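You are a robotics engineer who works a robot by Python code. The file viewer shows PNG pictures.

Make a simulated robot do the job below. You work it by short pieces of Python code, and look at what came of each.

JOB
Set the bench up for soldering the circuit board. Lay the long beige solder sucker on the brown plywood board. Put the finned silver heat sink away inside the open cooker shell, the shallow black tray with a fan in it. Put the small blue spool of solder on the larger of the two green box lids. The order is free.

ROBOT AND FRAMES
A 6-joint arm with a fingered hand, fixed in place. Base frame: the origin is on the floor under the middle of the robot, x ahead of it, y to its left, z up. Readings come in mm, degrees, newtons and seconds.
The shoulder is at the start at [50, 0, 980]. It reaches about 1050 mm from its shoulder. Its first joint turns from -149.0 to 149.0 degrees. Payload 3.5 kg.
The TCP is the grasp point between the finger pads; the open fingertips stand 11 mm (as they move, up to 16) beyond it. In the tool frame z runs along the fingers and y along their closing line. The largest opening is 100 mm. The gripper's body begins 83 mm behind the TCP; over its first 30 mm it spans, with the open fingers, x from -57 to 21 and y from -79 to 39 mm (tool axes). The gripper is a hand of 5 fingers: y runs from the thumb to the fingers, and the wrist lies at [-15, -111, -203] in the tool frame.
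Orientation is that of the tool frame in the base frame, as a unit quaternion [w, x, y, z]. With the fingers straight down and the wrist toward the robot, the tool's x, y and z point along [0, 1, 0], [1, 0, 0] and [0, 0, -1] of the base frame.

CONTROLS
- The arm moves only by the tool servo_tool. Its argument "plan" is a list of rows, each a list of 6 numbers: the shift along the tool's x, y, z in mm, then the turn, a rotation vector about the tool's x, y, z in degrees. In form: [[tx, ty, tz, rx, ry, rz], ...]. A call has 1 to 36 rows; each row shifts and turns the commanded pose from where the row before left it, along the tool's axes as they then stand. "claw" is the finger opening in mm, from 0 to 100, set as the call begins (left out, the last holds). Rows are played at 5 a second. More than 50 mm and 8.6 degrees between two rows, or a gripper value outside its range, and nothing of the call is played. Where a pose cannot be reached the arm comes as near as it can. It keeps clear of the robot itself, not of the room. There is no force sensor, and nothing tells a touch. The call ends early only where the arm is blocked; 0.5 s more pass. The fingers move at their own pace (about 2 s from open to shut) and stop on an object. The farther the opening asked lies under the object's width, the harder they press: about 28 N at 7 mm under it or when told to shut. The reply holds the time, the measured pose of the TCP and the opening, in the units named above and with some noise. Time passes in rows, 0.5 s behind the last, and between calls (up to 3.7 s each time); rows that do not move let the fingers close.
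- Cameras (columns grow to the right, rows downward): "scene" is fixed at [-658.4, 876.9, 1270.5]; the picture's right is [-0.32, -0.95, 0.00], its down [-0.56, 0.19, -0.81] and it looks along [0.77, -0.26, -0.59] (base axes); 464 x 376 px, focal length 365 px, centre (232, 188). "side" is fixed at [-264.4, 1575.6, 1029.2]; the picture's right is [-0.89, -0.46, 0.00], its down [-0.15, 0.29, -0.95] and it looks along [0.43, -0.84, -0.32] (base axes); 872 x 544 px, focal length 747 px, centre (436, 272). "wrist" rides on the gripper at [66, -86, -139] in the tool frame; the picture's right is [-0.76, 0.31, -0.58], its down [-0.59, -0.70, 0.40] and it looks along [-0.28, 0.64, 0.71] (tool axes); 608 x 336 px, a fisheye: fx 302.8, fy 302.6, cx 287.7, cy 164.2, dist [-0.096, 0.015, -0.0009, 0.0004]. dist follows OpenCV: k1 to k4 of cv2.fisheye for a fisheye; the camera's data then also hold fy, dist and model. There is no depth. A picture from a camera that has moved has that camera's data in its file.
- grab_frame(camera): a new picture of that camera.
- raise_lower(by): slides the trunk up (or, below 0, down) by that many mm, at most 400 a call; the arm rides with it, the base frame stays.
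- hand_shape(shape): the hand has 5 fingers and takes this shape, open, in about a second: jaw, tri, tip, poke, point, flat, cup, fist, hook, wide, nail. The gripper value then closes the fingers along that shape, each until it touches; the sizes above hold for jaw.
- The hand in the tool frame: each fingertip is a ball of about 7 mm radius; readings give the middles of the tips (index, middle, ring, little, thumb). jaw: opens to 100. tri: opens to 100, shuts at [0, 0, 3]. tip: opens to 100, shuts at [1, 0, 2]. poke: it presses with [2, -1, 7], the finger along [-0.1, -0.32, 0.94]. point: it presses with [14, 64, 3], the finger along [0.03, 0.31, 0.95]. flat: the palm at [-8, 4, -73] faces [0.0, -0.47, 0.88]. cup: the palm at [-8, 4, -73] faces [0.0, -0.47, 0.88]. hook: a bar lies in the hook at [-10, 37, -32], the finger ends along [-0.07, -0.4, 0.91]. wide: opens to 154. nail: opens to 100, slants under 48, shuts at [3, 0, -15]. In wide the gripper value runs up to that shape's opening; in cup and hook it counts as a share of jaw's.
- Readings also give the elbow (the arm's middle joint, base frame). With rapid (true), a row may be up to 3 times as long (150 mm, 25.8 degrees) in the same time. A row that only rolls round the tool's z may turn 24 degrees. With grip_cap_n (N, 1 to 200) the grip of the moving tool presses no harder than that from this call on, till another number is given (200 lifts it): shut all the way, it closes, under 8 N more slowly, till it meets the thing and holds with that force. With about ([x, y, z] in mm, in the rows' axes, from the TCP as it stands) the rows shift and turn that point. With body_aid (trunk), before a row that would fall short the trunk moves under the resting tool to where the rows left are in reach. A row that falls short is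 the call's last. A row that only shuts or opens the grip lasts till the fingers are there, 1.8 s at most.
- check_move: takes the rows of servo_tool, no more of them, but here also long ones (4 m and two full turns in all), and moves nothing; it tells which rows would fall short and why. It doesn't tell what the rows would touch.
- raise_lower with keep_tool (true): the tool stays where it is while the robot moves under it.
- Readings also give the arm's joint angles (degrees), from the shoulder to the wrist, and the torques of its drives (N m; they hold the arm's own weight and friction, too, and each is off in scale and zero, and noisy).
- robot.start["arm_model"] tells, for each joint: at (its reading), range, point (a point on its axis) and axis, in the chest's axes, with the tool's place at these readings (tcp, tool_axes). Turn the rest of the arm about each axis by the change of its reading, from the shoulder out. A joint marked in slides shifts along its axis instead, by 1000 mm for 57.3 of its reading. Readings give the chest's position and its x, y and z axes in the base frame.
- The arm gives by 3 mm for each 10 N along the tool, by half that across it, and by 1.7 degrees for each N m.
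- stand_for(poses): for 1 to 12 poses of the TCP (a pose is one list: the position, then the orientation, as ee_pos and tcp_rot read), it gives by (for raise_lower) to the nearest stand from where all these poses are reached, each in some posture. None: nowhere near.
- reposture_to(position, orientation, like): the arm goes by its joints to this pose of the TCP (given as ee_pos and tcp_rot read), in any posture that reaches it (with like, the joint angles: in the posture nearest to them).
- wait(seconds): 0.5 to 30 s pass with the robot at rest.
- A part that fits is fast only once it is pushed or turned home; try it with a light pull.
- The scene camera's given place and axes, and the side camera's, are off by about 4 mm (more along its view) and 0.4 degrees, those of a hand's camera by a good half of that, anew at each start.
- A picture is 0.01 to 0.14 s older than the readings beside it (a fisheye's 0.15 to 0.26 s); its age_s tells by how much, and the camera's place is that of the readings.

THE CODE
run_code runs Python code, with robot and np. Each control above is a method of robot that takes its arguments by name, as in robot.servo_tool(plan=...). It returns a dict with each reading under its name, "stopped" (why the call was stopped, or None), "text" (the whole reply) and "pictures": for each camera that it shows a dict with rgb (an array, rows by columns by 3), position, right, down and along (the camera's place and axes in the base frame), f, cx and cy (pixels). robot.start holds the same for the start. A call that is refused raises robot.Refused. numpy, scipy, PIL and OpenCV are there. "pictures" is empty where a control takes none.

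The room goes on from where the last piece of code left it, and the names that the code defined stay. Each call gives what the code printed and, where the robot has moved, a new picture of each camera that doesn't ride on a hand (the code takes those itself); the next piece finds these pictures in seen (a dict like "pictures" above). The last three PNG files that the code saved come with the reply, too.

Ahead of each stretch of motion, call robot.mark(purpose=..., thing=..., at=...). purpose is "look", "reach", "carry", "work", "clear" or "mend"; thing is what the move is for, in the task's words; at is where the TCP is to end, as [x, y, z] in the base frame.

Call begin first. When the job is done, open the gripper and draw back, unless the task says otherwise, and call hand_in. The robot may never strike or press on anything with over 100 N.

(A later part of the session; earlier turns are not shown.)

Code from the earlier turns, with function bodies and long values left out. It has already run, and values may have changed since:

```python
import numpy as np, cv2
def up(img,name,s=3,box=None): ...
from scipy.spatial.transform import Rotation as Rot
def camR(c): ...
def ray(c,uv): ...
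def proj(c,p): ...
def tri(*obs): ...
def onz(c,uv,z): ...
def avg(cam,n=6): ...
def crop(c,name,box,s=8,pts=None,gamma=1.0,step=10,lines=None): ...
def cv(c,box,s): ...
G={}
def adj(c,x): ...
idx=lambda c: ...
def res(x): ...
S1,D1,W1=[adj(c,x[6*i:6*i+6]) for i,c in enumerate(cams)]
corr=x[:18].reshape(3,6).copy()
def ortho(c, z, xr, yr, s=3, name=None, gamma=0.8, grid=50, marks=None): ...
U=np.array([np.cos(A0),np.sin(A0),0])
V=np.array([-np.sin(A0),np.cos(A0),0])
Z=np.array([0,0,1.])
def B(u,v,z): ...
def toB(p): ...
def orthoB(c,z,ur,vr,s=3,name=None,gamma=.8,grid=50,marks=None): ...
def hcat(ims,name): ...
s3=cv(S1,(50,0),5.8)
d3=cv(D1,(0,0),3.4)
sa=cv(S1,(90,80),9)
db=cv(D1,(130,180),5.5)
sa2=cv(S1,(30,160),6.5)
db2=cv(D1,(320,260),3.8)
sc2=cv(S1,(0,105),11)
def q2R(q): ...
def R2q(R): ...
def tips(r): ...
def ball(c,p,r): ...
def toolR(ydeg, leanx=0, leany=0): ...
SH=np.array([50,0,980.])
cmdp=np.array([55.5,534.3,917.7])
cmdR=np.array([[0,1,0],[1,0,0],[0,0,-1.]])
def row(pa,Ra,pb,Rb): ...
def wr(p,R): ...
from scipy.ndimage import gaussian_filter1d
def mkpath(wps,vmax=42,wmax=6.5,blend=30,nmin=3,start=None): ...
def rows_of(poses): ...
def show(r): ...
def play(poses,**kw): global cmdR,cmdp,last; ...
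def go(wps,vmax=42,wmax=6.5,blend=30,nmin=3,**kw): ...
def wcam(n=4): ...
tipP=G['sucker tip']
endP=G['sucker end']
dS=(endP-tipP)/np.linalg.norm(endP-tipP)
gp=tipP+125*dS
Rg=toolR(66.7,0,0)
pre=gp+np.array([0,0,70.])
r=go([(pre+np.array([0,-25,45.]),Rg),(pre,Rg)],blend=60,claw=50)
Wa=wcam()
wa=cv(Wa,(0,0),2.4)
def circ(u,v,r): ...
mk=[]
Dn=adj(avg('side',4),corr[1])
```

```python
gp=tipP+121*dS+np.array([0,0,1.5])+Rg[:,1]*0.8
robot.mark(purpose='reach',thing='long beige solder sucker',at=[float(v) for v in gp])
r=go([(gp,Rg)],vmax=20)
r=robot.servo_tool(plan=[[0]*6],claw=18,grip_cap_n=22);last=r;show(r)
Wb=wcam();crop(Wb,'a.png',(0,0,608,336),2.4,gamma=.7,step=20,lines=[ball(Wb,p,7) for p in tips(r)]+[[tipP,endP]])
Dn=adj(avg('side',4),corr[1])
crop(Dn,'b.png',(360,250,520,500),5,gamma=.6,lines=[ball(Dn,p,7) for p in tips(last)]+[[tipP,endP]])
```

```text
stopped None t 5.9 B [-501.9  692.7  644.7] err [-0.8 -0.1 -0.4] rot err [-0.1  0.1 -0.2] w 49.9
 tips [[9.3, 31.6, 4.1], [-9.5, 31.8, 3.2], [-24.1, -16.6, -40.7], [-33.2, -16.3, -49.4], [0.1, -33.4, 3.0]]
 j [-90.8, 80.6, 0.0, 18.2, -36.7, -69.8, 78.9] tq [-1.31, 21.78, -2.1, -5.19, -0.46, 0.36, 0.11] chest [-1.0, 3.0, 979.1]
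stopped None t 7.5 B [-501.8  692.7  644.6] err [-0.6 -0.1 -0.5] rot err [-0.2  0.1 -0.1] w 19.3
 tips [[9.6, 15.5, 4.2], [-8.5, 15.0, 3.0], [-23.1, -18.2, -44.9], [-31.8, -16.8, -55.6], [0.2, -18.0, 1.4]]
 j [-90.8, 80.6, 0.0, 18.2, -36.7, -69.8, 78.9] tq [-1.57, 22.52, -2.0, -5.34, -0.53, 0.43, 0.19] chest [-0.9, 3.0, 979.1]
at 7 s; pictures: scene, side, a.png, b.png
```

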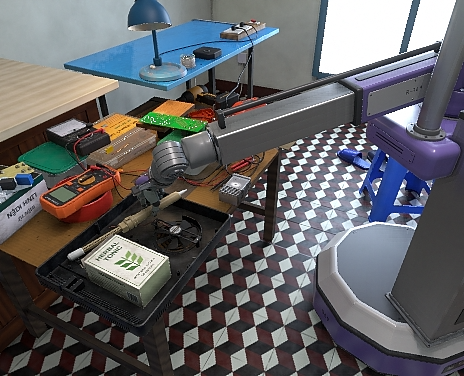

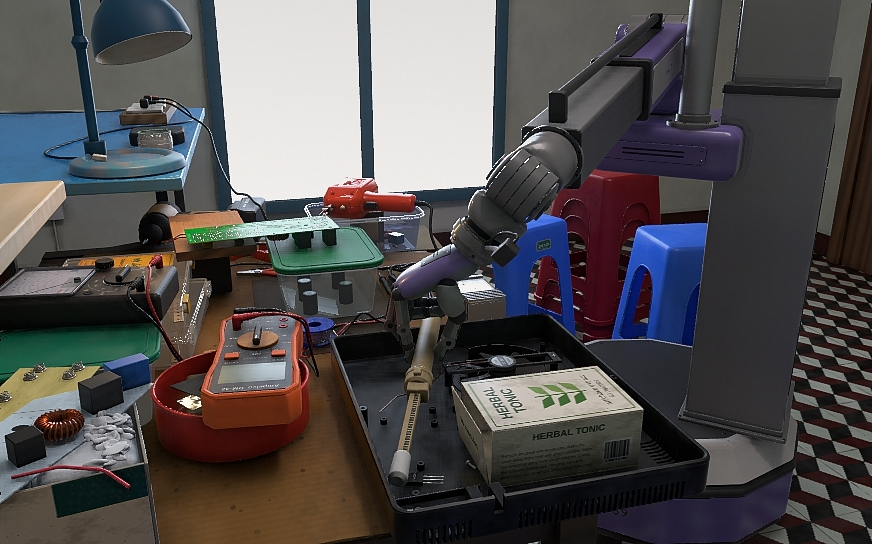

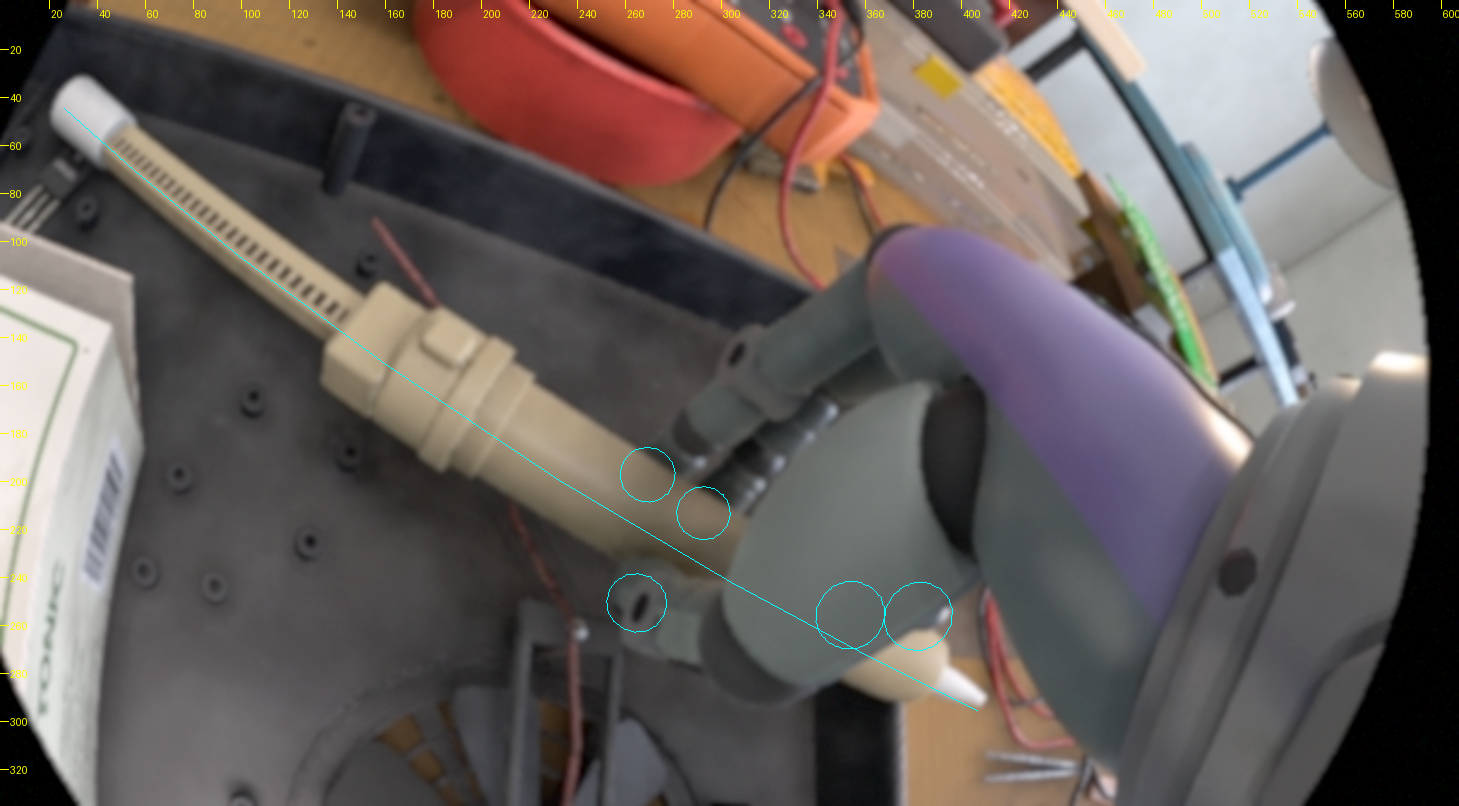

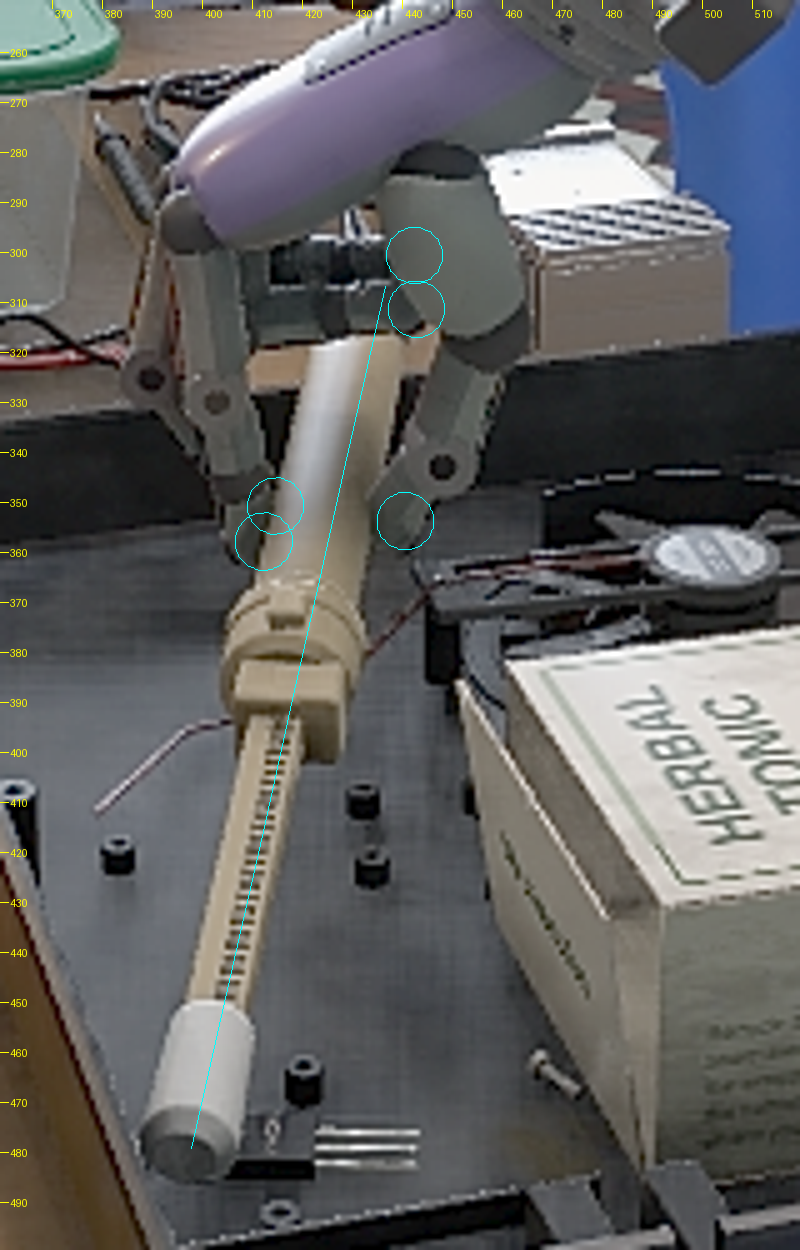

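```python
robot.mark(purpose='carry',thing='long beige solder sucker',at=[float(v) for v in B(-33.4,904.2,721)])
ps=[(cmdp,cmdR)]+mkpath([(gp+np.array([0,0,75.])+U*4,Rg)],vmax=22)
r=play(ps,claw=8,grip_cap_n=24)
Wc=wcam();crop(Wc,'a.png',(0,0,608,336),2.4,gamma=.7,step=20,lines=[ball(Wc,p,7) for p in tips(r)]+[[tipP+cmdp-gp,endP+cmdp-gp]])
Dn=adj(avg('side',4),corr[1]);Sn=adj(avg('scene',4),corr[0])
crop(Dn,'b.png',(360,200,520,450),5,gamma=.6,lines=[[tipP+cmdp-gp,endP+cmdp-gp]])
crop(Sn,'c.png',(40,140,200,260),9,gamma=.6,lines=[[tipP+cmdp-gp,endP+cmdp-gp]])
print(toB(onz(*sc2(0,325),800)),toB(onz(*sc2(720,0),800)))
```

```text
stopped None t 9.4 B [-496.6  692.3  720.4] err [ 0.5 -0.4  0.3] rot err [ 0.   0.  -0.1] w 13.7
 tips [[7.2, 13.0, 4.5], [-9.1, 12.8, 2.6], [-23.2, -19.7, -55.5], [-32.3, -16.7, -63.1], [-0.6, -20.3, 3.3]]
 j [-90.7, 86.0, 0.0, 17.5, -35.6, -74.1, 75.4] tq [-1.47, 22.22, -2.03, -2.44, -0.62, 0.49, 0.21] chest [-0.9, 3.0, 979.1]
[-560.5 1138.9  800. ] [-331.  1133.6  800. ]
at 9 s; pictures: scene, side, a.png, b.png, c.png
```

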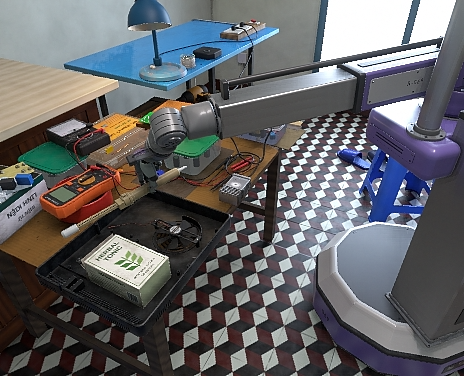

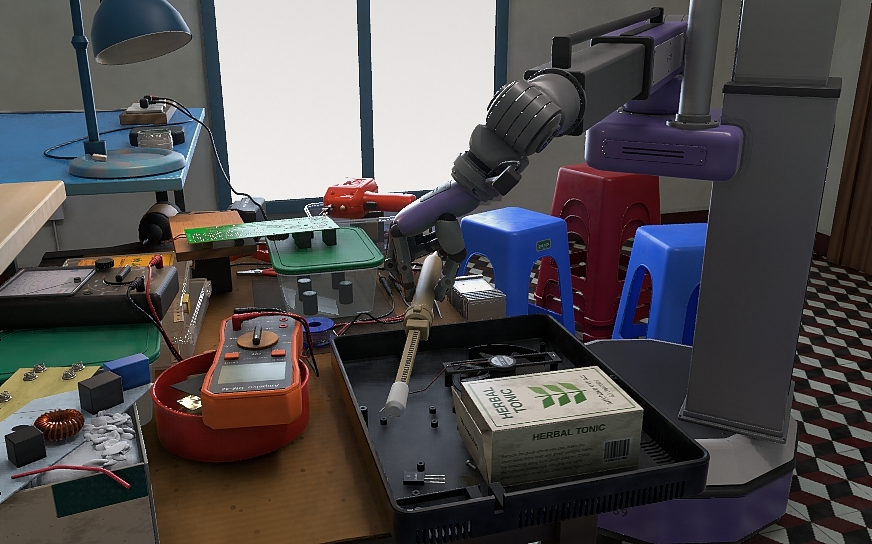

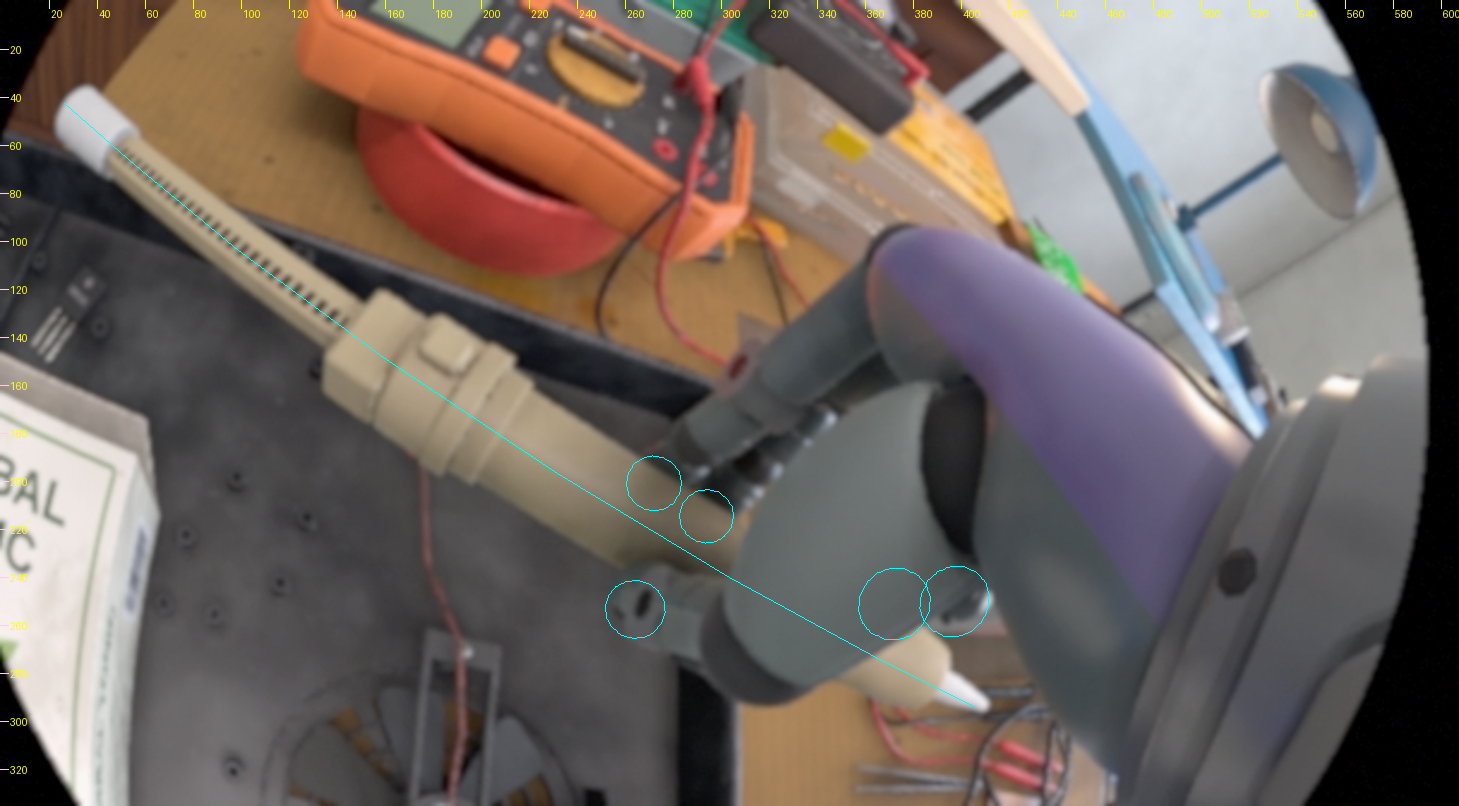

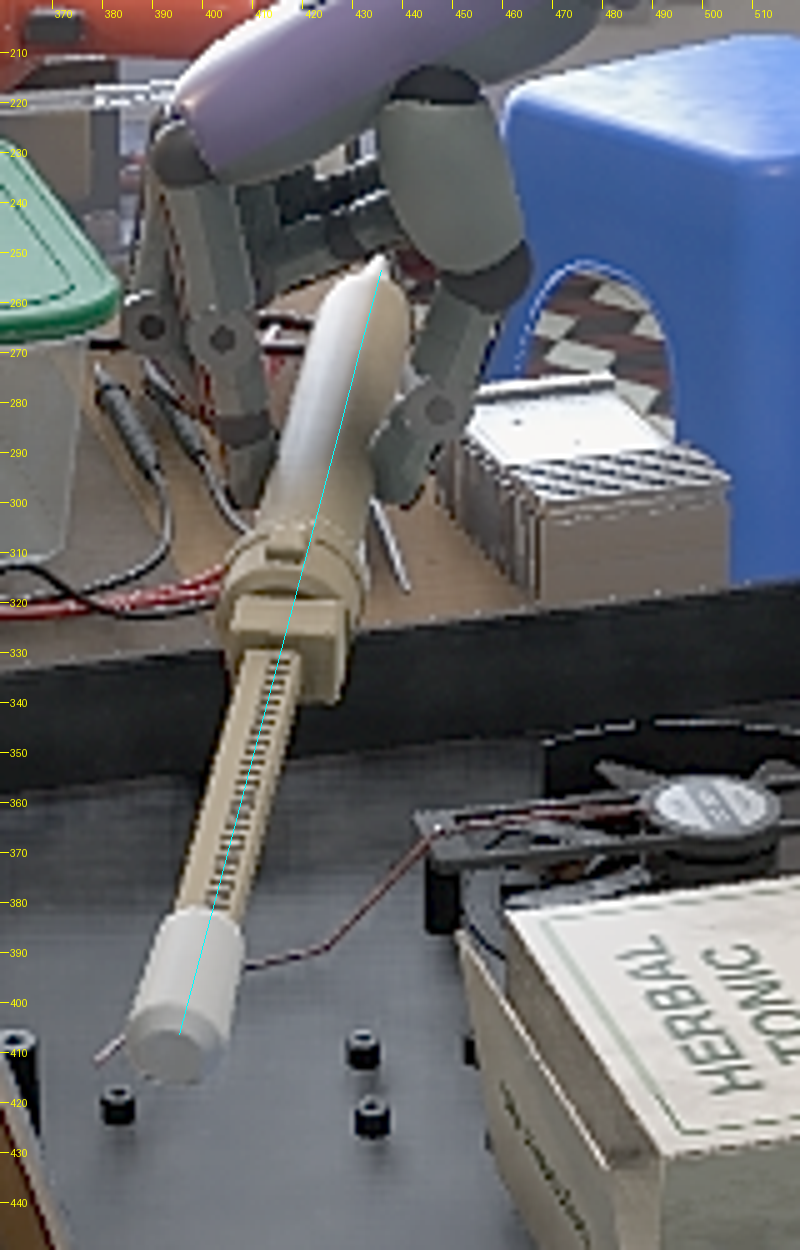

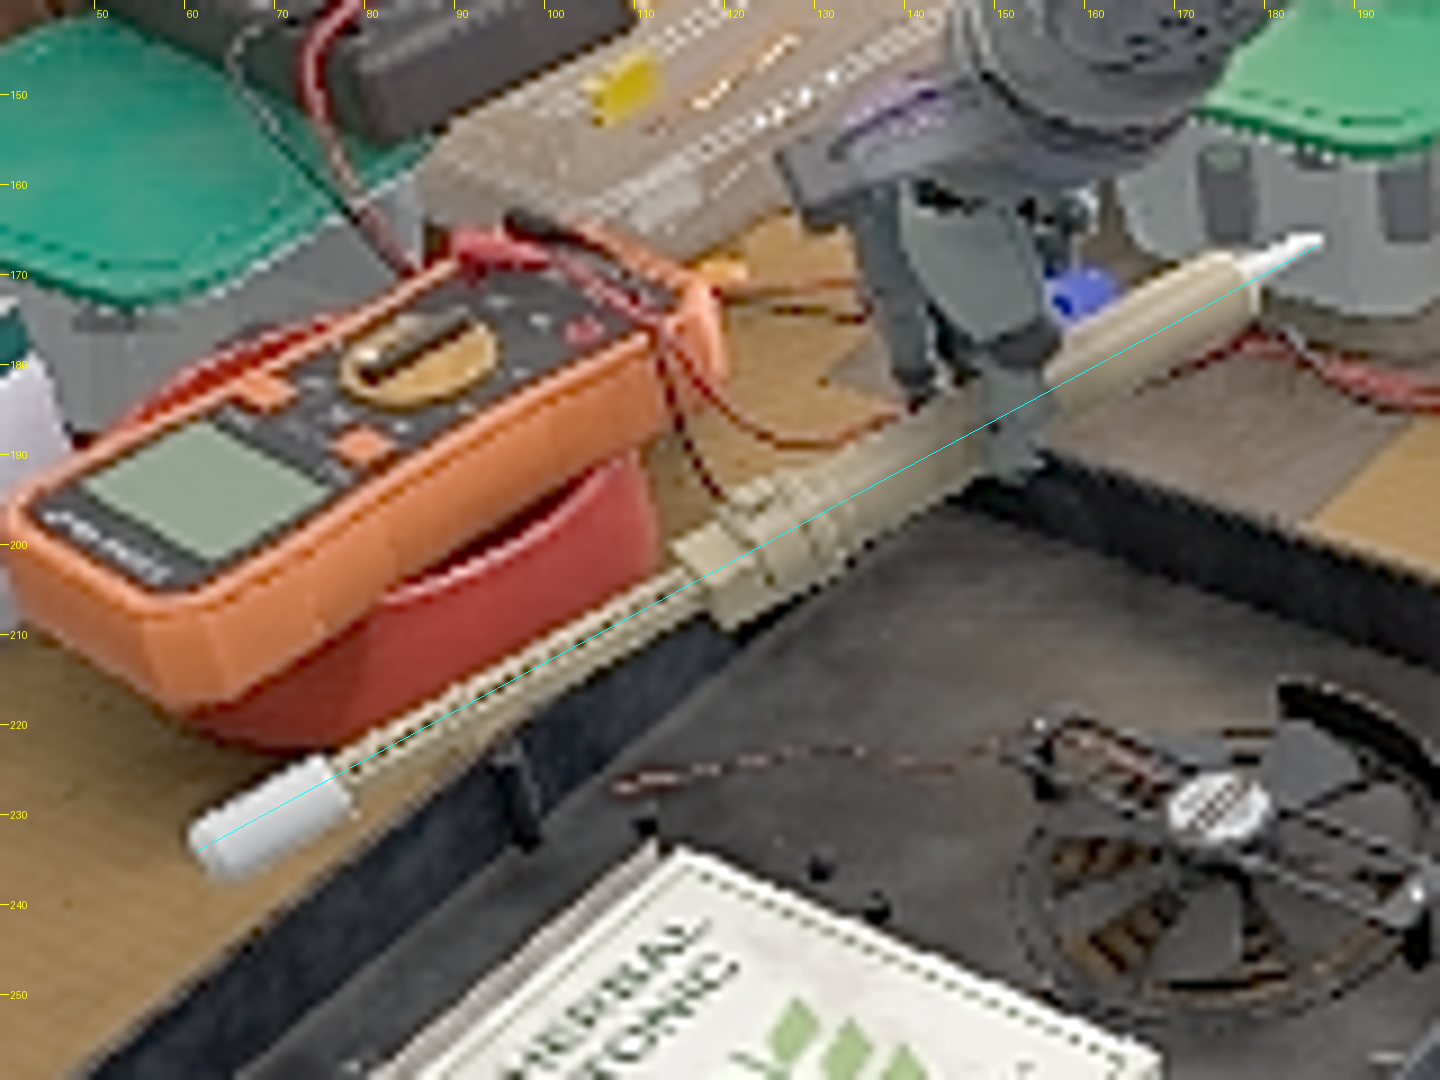

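```python
wc_=cv(Wc,(0,0),2.4);dn=cv(Dn,(360,200),5);sn=cv(Sn,(40,140),9)
t1,e1=tri(wc_(988,707),dn(381,258),sn(1323,240));t2,e2=tri(dn(173,1056),sn(203,853))
print(toB(t1),e1,toB(t2),e2)
tT=cmdR.T@(t1-cmdp);eT=cmdR.T@(t2-cmdp);dT=(eT-tT)/np.linalg.norm(eT-tT);print(tT,eT,dT,np.degrees(np.arcsin(dT[2])),np.linalg.norm(eT-tT))
def place_pose(cu,cv_,a,pitch,zaxis,lx=0):
    # pose of TCP that puts s=150 of the sucker at (cu,cv_,zaxis), plunger toward angle a from +V to -U, raised by pitch
    d=np.cos(np.radians(pitch))*(-np.sin(np.radians(a))*U+np.cos(np.radians(a))*V)+np.sin(np.radians(pitch))*Z
    R=toolR(a,lx,0);dd=R@dT;ax=np.cross(dd,d);R=Rot.from_rotvec(ax/np.linalg.norm(ax)*np.arcsin(np.linalg.norm(ax))).as_matrix()@R
    return B(cu,cv_,zaxis)-R@(tT+150*dT),R
pp,Rp=place_pose(-50,928,35,2.0,705+15.8)
print(toB(pp),np.round(Rp,3),np.linalg.norm(wr(pp,Rp)-SH))
pre=pp+Z*36-Rp[:,1]*6
Rm=toolR(62,0,-6);Rm2=toolR(40,0,-8.5)
ps=mkpath([(B(-450,715,778),Rm),(B(-125,850,785),Rm2),(pre,Rp)],vmax=40,blend=70)
for p,R in ps: print(toB(p),'tip',toB(p+R@tT),'end',toB(p+R@eT),round(np.linalg.norm(wr(p,R)-SH)))
print(robot.check_move(plan=rows_of(ps))['text'])
```

```text
[-385.2  643.8  734.2] [1.1, 0.3, 1.4] [-706.9  784.4  689.7] [0.9, 0.9]
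[-122.13834889   -0.74700054  -14.13093338] [228.92267367   1.19424525  30.36906662] [0.99204674 0.00548567 0.12575045] 7.224095101510993 353.8754865768467
[-34.4 905.9 721.2] [[ 0.166  0.986  0.028]
 [ 0.973 -0.168  0.158]
 [ 0.16   0.001 -0.987]] 781.4573744586045
[-489.5  696.3  729. ] tip [-378.1  645.8  741.1] end [-698.5  790.9  702.3] 783
[-469.4  705.7  750.7] tip [-359.4  651.3  758. ] end [-675.8  807.6  733.1] 771
[-441.9  718.   769.6] tip [-334.1  659.   772.6] end [-644.5  828.5  760.1] 758
[-409.6  731.7  777.5] tip [-304.3  668.3  778.4] end [-607.5  850.6  771.9] 748
[-374.7  746.3  779.5] tip [-272.1  678.5  779.6] end [-567.5  873.3  775.5] 741
[-339.3  761.   780.4] tip [-239.7  689.   779.9] end [-526.7  896.   777.5] 736
[-303.9  775.7  781.1] tip [-207.3  699.6  780.1] end [-485.4  918.4  779.3] 732
[-268.5  790.4  781.9] tip [-175.2  710.3  780.2] end [-443.9  940.6  781.2] 730
[-233.   805.1  782.7] tip [-143.2  721.2  780.4] end [-402.   962.6  783.1] 730
[-197.6  819.9  783.4] tip [-111.4  732.3  780.5] end [-359.8  984.2  784.9] 732
[-162.4  834.8  783.6] tip [-79.8 743.8 780.1] end [-317.7 1005.7  786.2] 736
[-128.1  850.8  781.2] tip [-49.1 756.7 777.2] end [-276.6 1027.6  785. ] 742
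[-95.3 868.7 774.5] tip [-19.5 771.9 769.9] end [-237.8 1050.3  779.3] 753
[-66.4 885.9 765.9] tip [  6.6 787.1 760.7] end [-203.7 1071.5  771.7] 764
[-46.4 898.  759.5] tip [ 24.6 797.9 754. ] end [-180.2 1086.2  766. ] 774
[-39.3 902.4 757.2] tip [ 31.1 801.7 751.6] end [-171.8 1091.4  763.9] 777
every row is in reach
fingertips at the last pose, as now bent (base frame): [[624.0, 671.0, 754.0], [621.0, 655.0, 752.0], [586.0, 638.0, 807.0], [586.0, 628.0, 814.0], [591.0, 669.0, 754.0]]
at 9 s; pictures: scene, side
```

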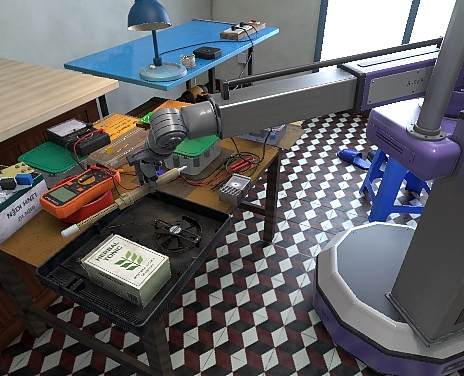

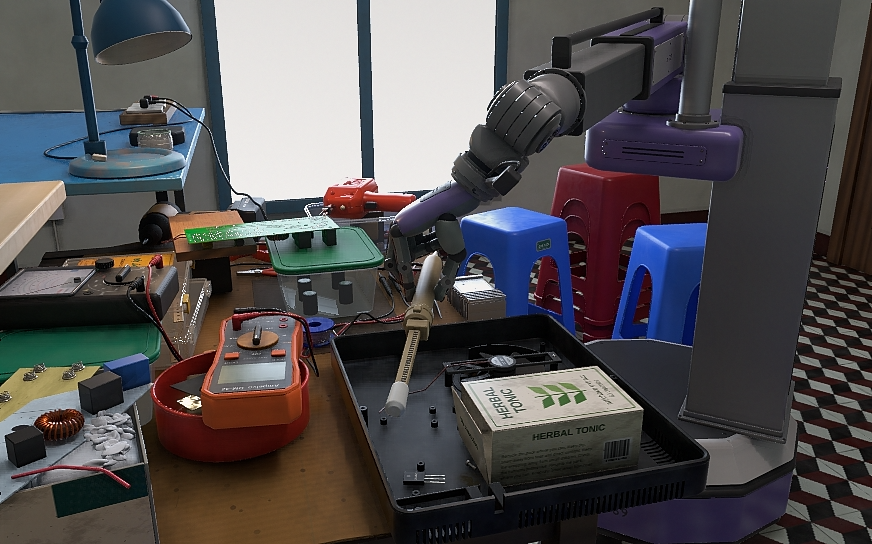

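```python
robot.mark(purpose='carry',thing='long beige solder sucker',at=[float(v) for v in pp])
r=play(ps)
Wd=wcam();Dn=adj(avg('side',4),corr[1]);Sn=adj(avg('scene',4),corr[0])
ply=[G[k] for k in('ply far right','ply far left','ply near left','ply near right','ply far right')];pcb=[G[k] for k in('pcb near right','pcb far right','pcb far left','pcb near left','pcb near right')]
L=[[cmdp+cmdR@tT,cmdp+cmdR@eT],ply,pcb,[G['blue near corner top'],G['blue near corner bot']]]
crop(Wd,'a.png',(0,0,608,336),2.4,gamma=.8,step=20,lines=L)
crop(Dn,'b.png',(60,100,340,310),5,gamma=.7,lines=L)
crop(Sn,'c.png',(90,30,250,150),9,gamma=.7,lines=L)
```

```text
stopped None t 13.4 B [-38.9 902.4 755.9] err [ 0.4  0.  -1.3] rot err [-0.1  0.1  0.1] w 14.8
 tips [[10.3, 12.7, 2.9], [-8.4, 13.1, 2.5], [-23.2, -19.7, -55.5], [-32.3, -16.7, -63.1], [0.9, -19.2, 2.8]]
 j [-55.2, 88.2, 0.0, 16.9, -32.5, -66.6, 75.7] tq [-1.59, 22.54, -1.93, -1.26, -0.47, 0.61, 0.17] chest [0.8, 3.3, 979.8]
at 13 s; pictures: scene, side, a.png, b.png, c.png
```

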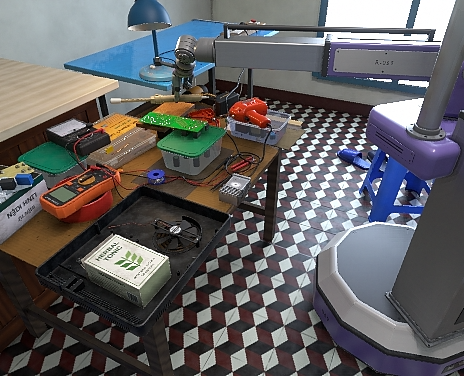

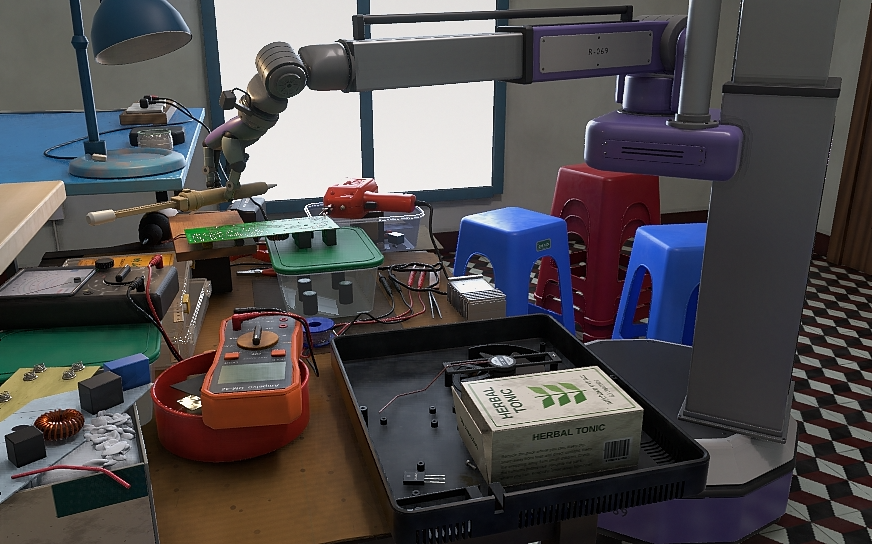

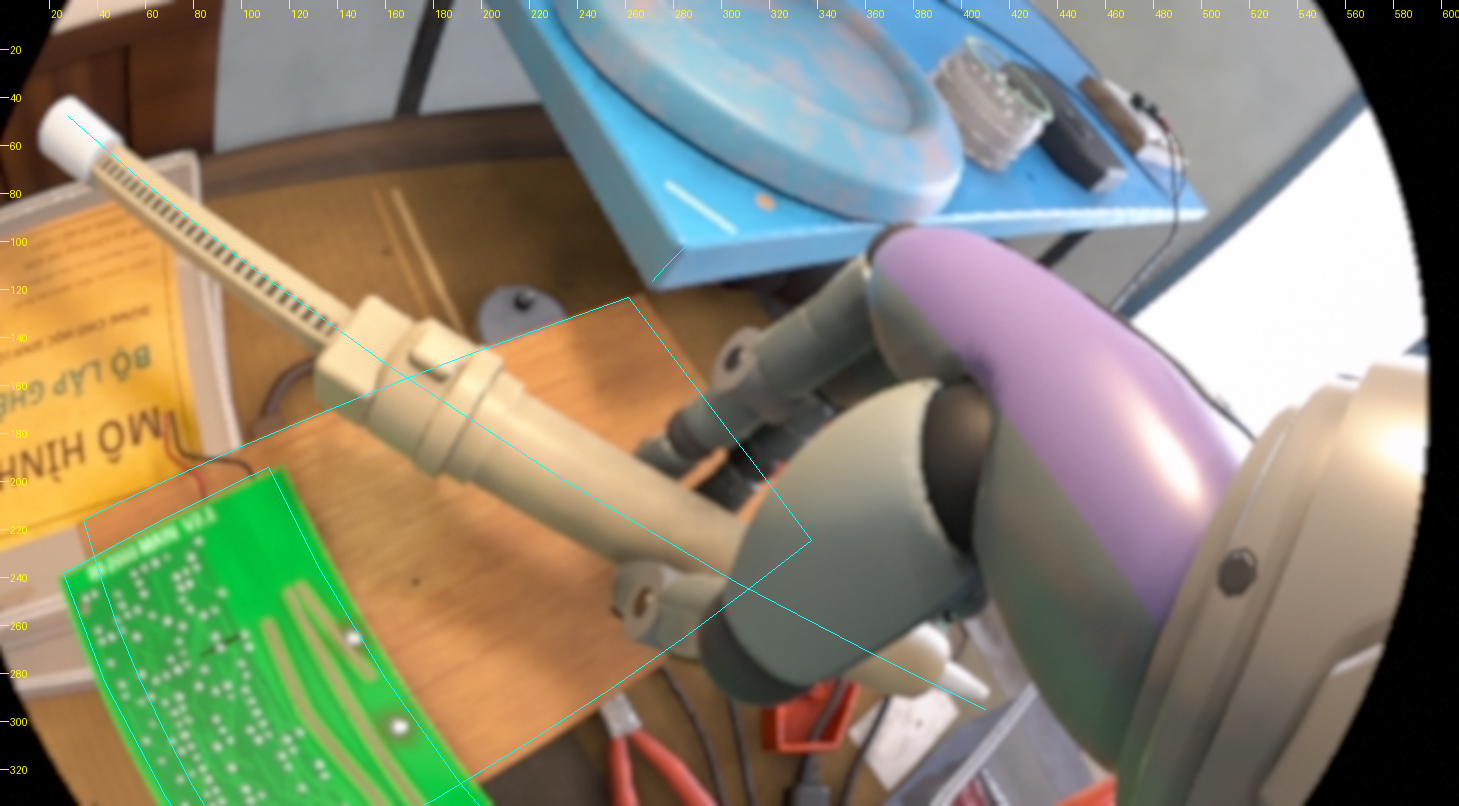

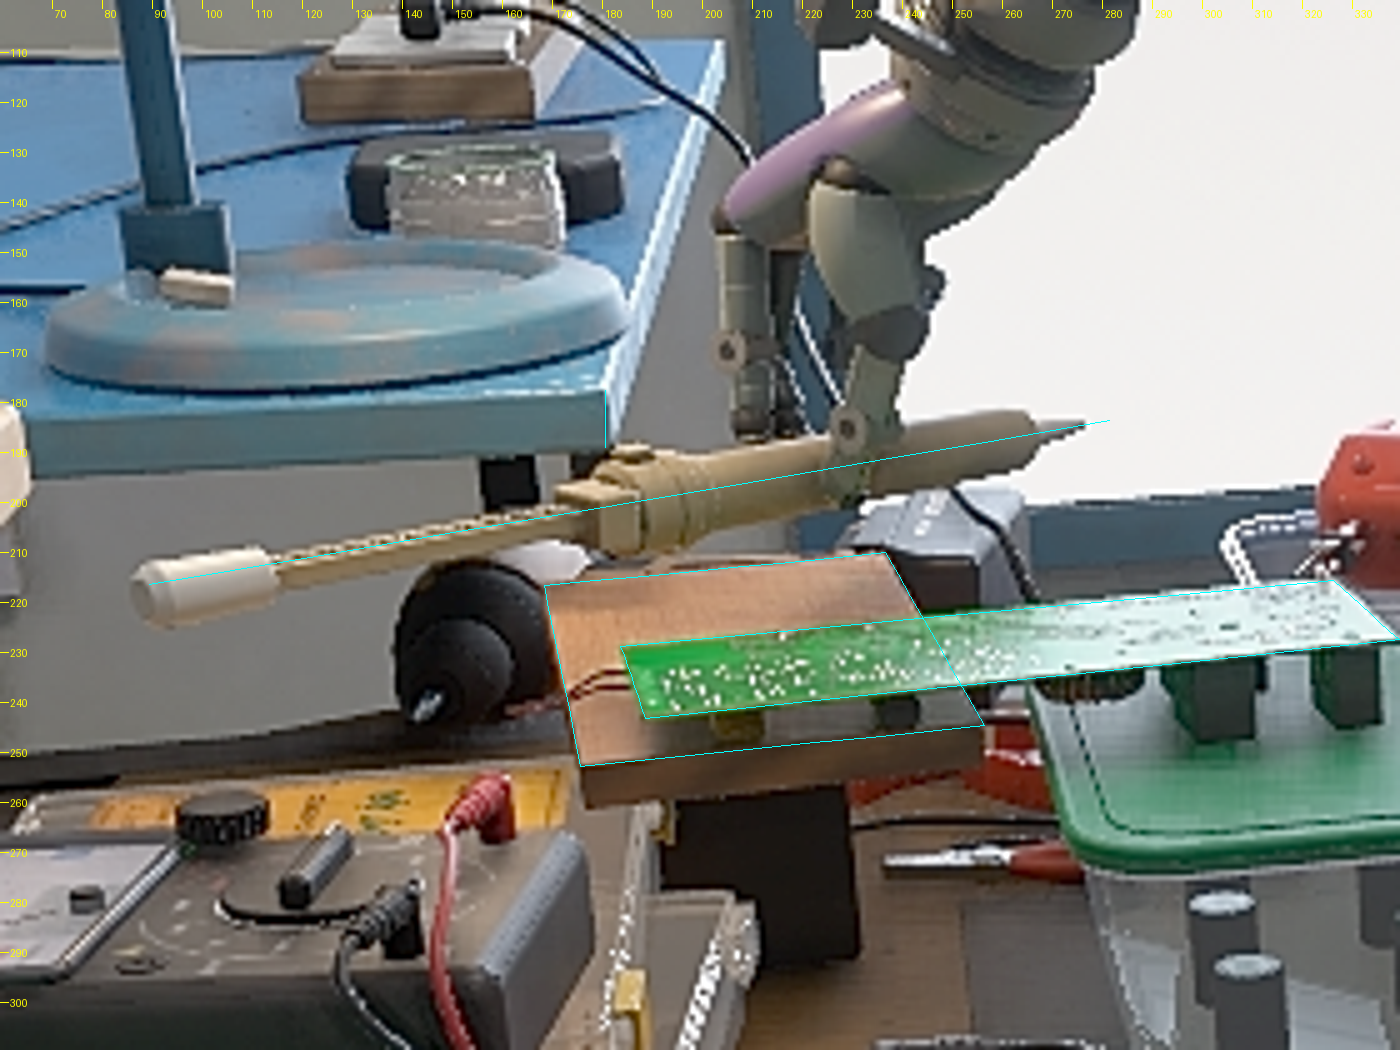

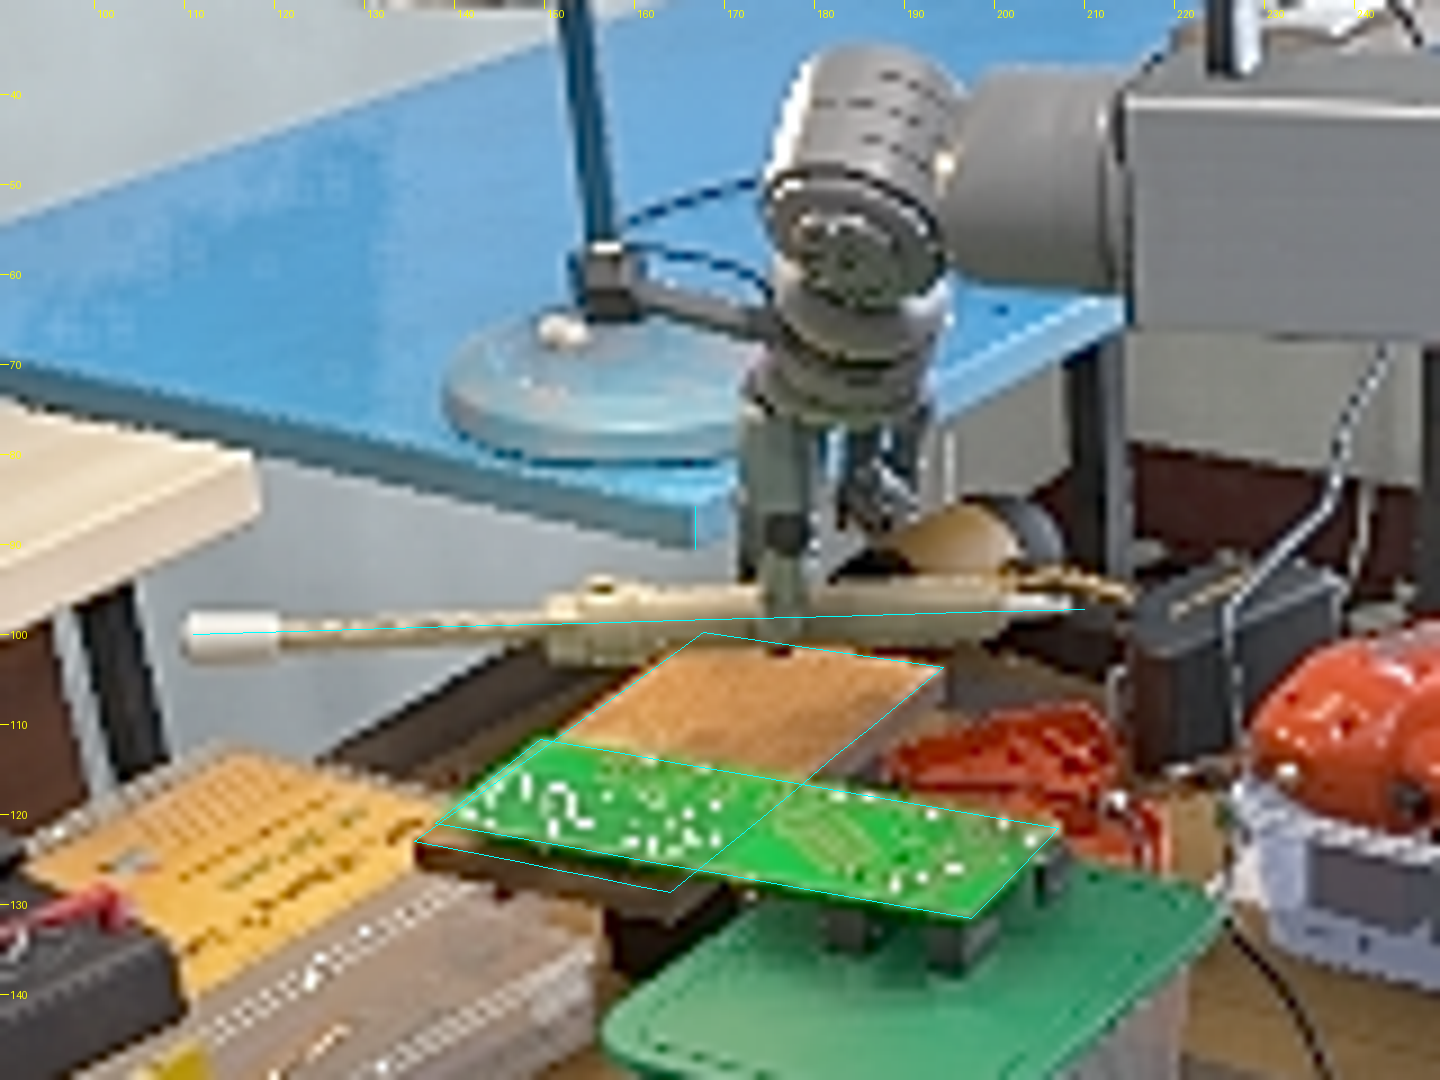

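```python
wd=cv(Wd,(0,0),2.4);dn=cv(Dn,(60,100),5);sn=cv(Sn,(90,30),9)
for k,v in {'tip':[wd(988,695),dn(1086,424),sn(1070,605)],'end':[dn(143,597),sn(184,637)],'knob start':[wd(108,158),dn(272,575),sn(278,636)],'button':[wd(434,345),dn(633,450),sn(603,581)],
 'pcb far left':[wd(281,466),db(298,271),sa(540,288)],'pcb near left':[wd(60,572),db(325,350),sa(436,374)],'ply near left':[wd(84,520),db(254,403),sa(415,392)],'ply far left':[wd(640,291),db(214,205),sa(703,179)],'blue':[wd(685,247),d3(616,606),s3(680,500)],'blue b':[wd(657,288),d3(616,645),s3(680,527)]}.items():
    p,e=tri(*v);G[k+'2']=p;print(k,toB(p),e,'tool',np.round(cmdR.T@(p-cmdp),1))
crop(Dn,'b.png',(160,170,290,225),11,gamma=.7,step=5)
orthoB(Wd,705,(-200,80),(820,1060),4,'a.png')
```

```text
tip [ 32.1 808.2 752.3] [3.0, 2.2, 0.9] tool [-117.4    3.8  -14.1]
end [-174.9 1093.5  762.3] [1.2, 1.2] tool [ 2.321e+02 -1.000e-01  3.250e+01]
knob start [-154.9 1062.6  761.7] [1.6, 2.2, 0.8] tool [195.7  -1.7  27.2]
button [-78.1 960.4 774.7] [0.3, 0.4, 0.4] tool [71.6  1.9 -6.1]
pcb far left [-116.4  969.4  721.1] [1.3, 0.4, 1.7] tool [ 92.2 -24.2  51.5]
pcb near left [-196.3  961.8  719.9] [0.6, 0.1, 0.6] tool [131.5 -93.8  59.1]
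ply near left [-187.5  981.3  704.3] [0.0, 0.2, 0.2] tool [139.7 -75.4  76.2]
ply far left [ 37.8 998.4 705.4] [1.6, 1.7, 1.8] tool [ 25.1 118.4  56.6]
blue [-6.000e-01  9.687e+02  7.786e+02] [0.1, 0.1, 0.1] tool [ 34.8  70.  -16. ]
blue b [-4.000e-01  9.702e+02  7.596e+02] [1.6, 0.7, 1.2] tool [32.8 70.9  2.9]
at 13 s; pictures: b.png, a.png
```

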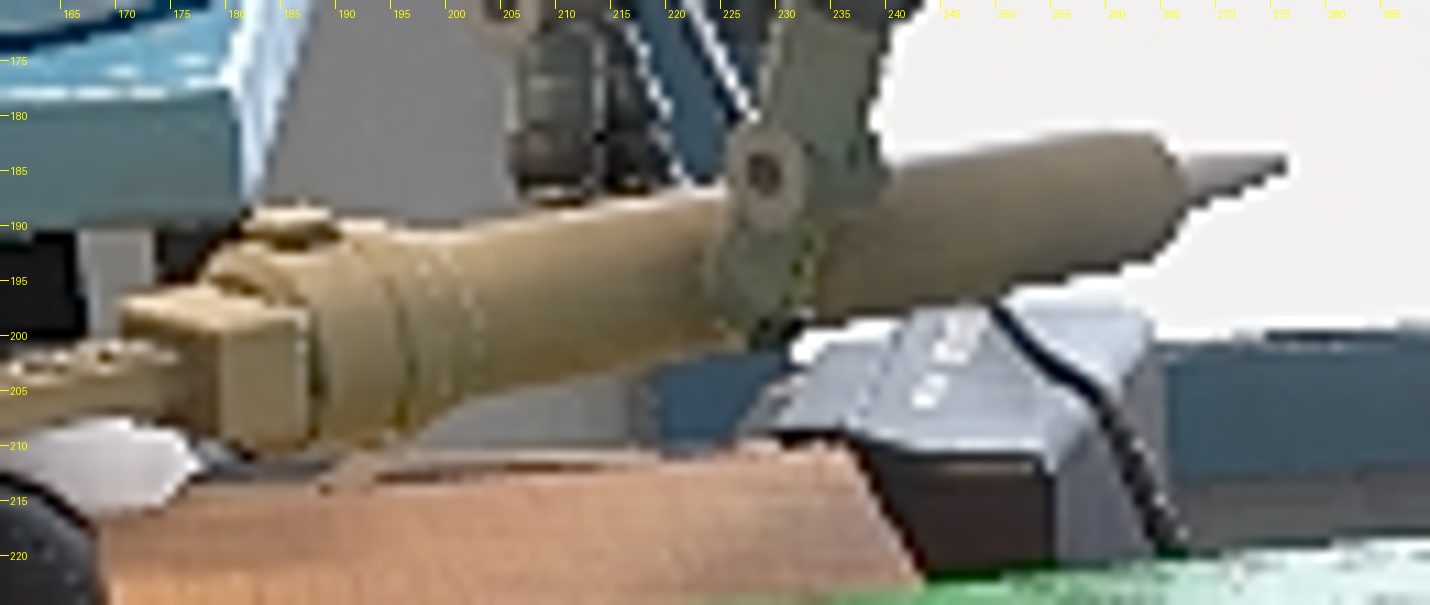

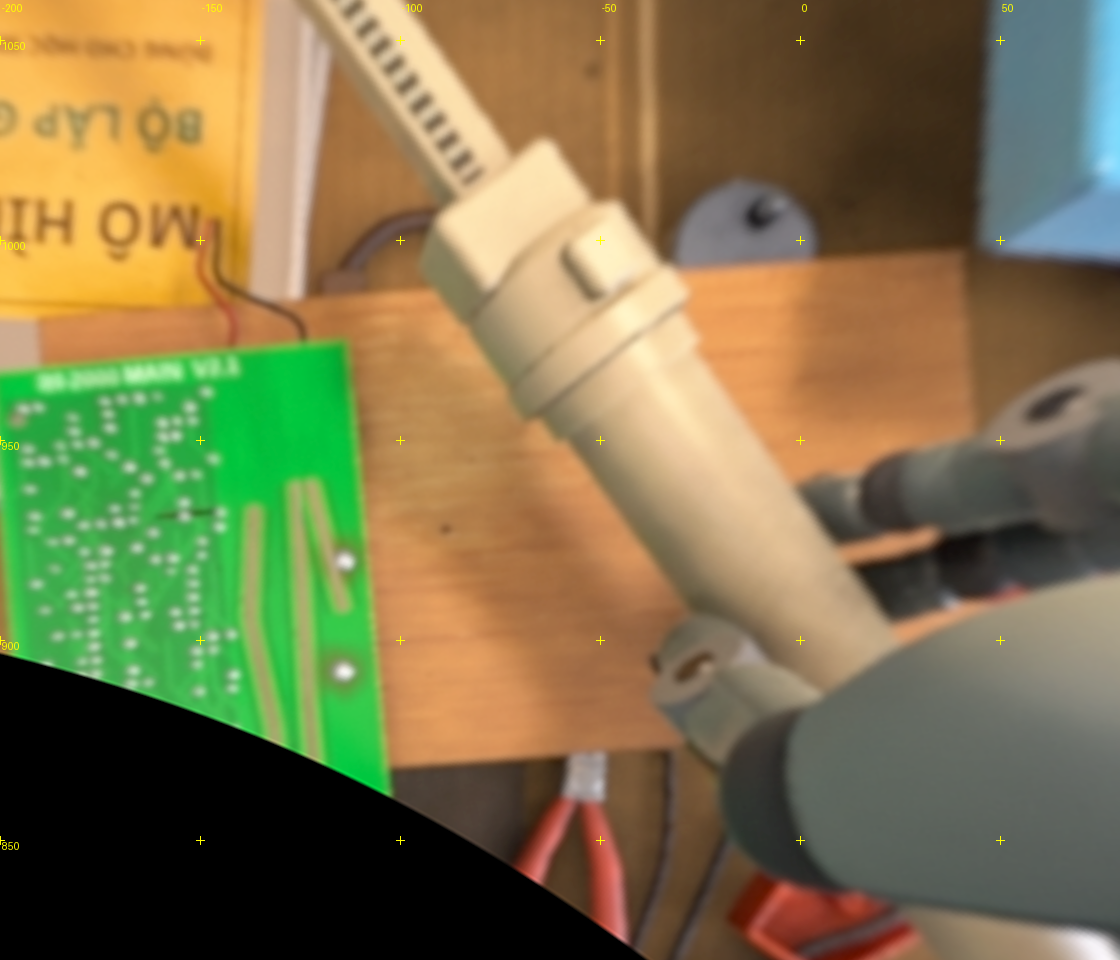

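```python
col=G['tip2']+180*(G['end2']-G['tip2'])/np.linalg.norm(G['end2']-G['tip2'])
dR=Rot.from_rotvec(cmdR[:,1]*np.radians(1.0)).as_matrix()
newcol=col+7.5*U-0.5*V;newcol[2]=721.6
pp2=newcol+dR@(cmdp-col);Rp2=dR@cmdR
print(toB(col),toB(pp2),'tip',toB(newcol+dR@(G['tip2']-col)),'end',toB(newcol+dR@(G['end2']-col)))
robot.mark(purpose='carry',thing='long beige solder sucker',at=[float(v) for v in pp2])
r=go([(pp2+Z*10,Rp2),(pp2,Rp2)],vmax=9,blend=12)
We=wcam();Dn=adj(avg('side',4),corr[1]);Sn=adj(avg('scene',4),corr[0])
L=[[newcol+dR@(G['tip2']-col),newcol+dR@(G['end2']-col)]]
crop(We,'a.png',(0,0,608,336),2.4,gamma=.8,step=20,lines=L)
crop(Dn,'b.png',(80,160,300,280),7,gamma=.7,lines=L)
crop(Sn,'c.png',(100,70,230,140),11,gamma=.7,lines=L)
```

```text
[-73.5 953.9 757.4] [-31.8 901.9 720.3] tip [ 39.5 807.8 713.4] end [-167.3 1092.9  729.5]
stopped None t 15.2 B [-33.4 899.2 720.3] err [-1.6 -2.7 -0. ] rot err [-0.1 -0.1  0.2] w 14.9
 tips [[10.3, 12.7, 2.9], [-8.4, 13.1, 2.5], [-23.2, -19.7, -55.5], [-32.3, -16.7, -63.1], [1.9, -18.2, 2.7]]
 j [-54.7, 85.4, 0.0, 16.7, -32.9, -63.4, 77.2] tq [-1.15, 22.26, -1.99, -2.26, -0.34, 0.52, 0.13] chest [0.7, 3.3, 979.8]
at 15 s; pictures: scene, side, a.png, b.png, c.png
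```

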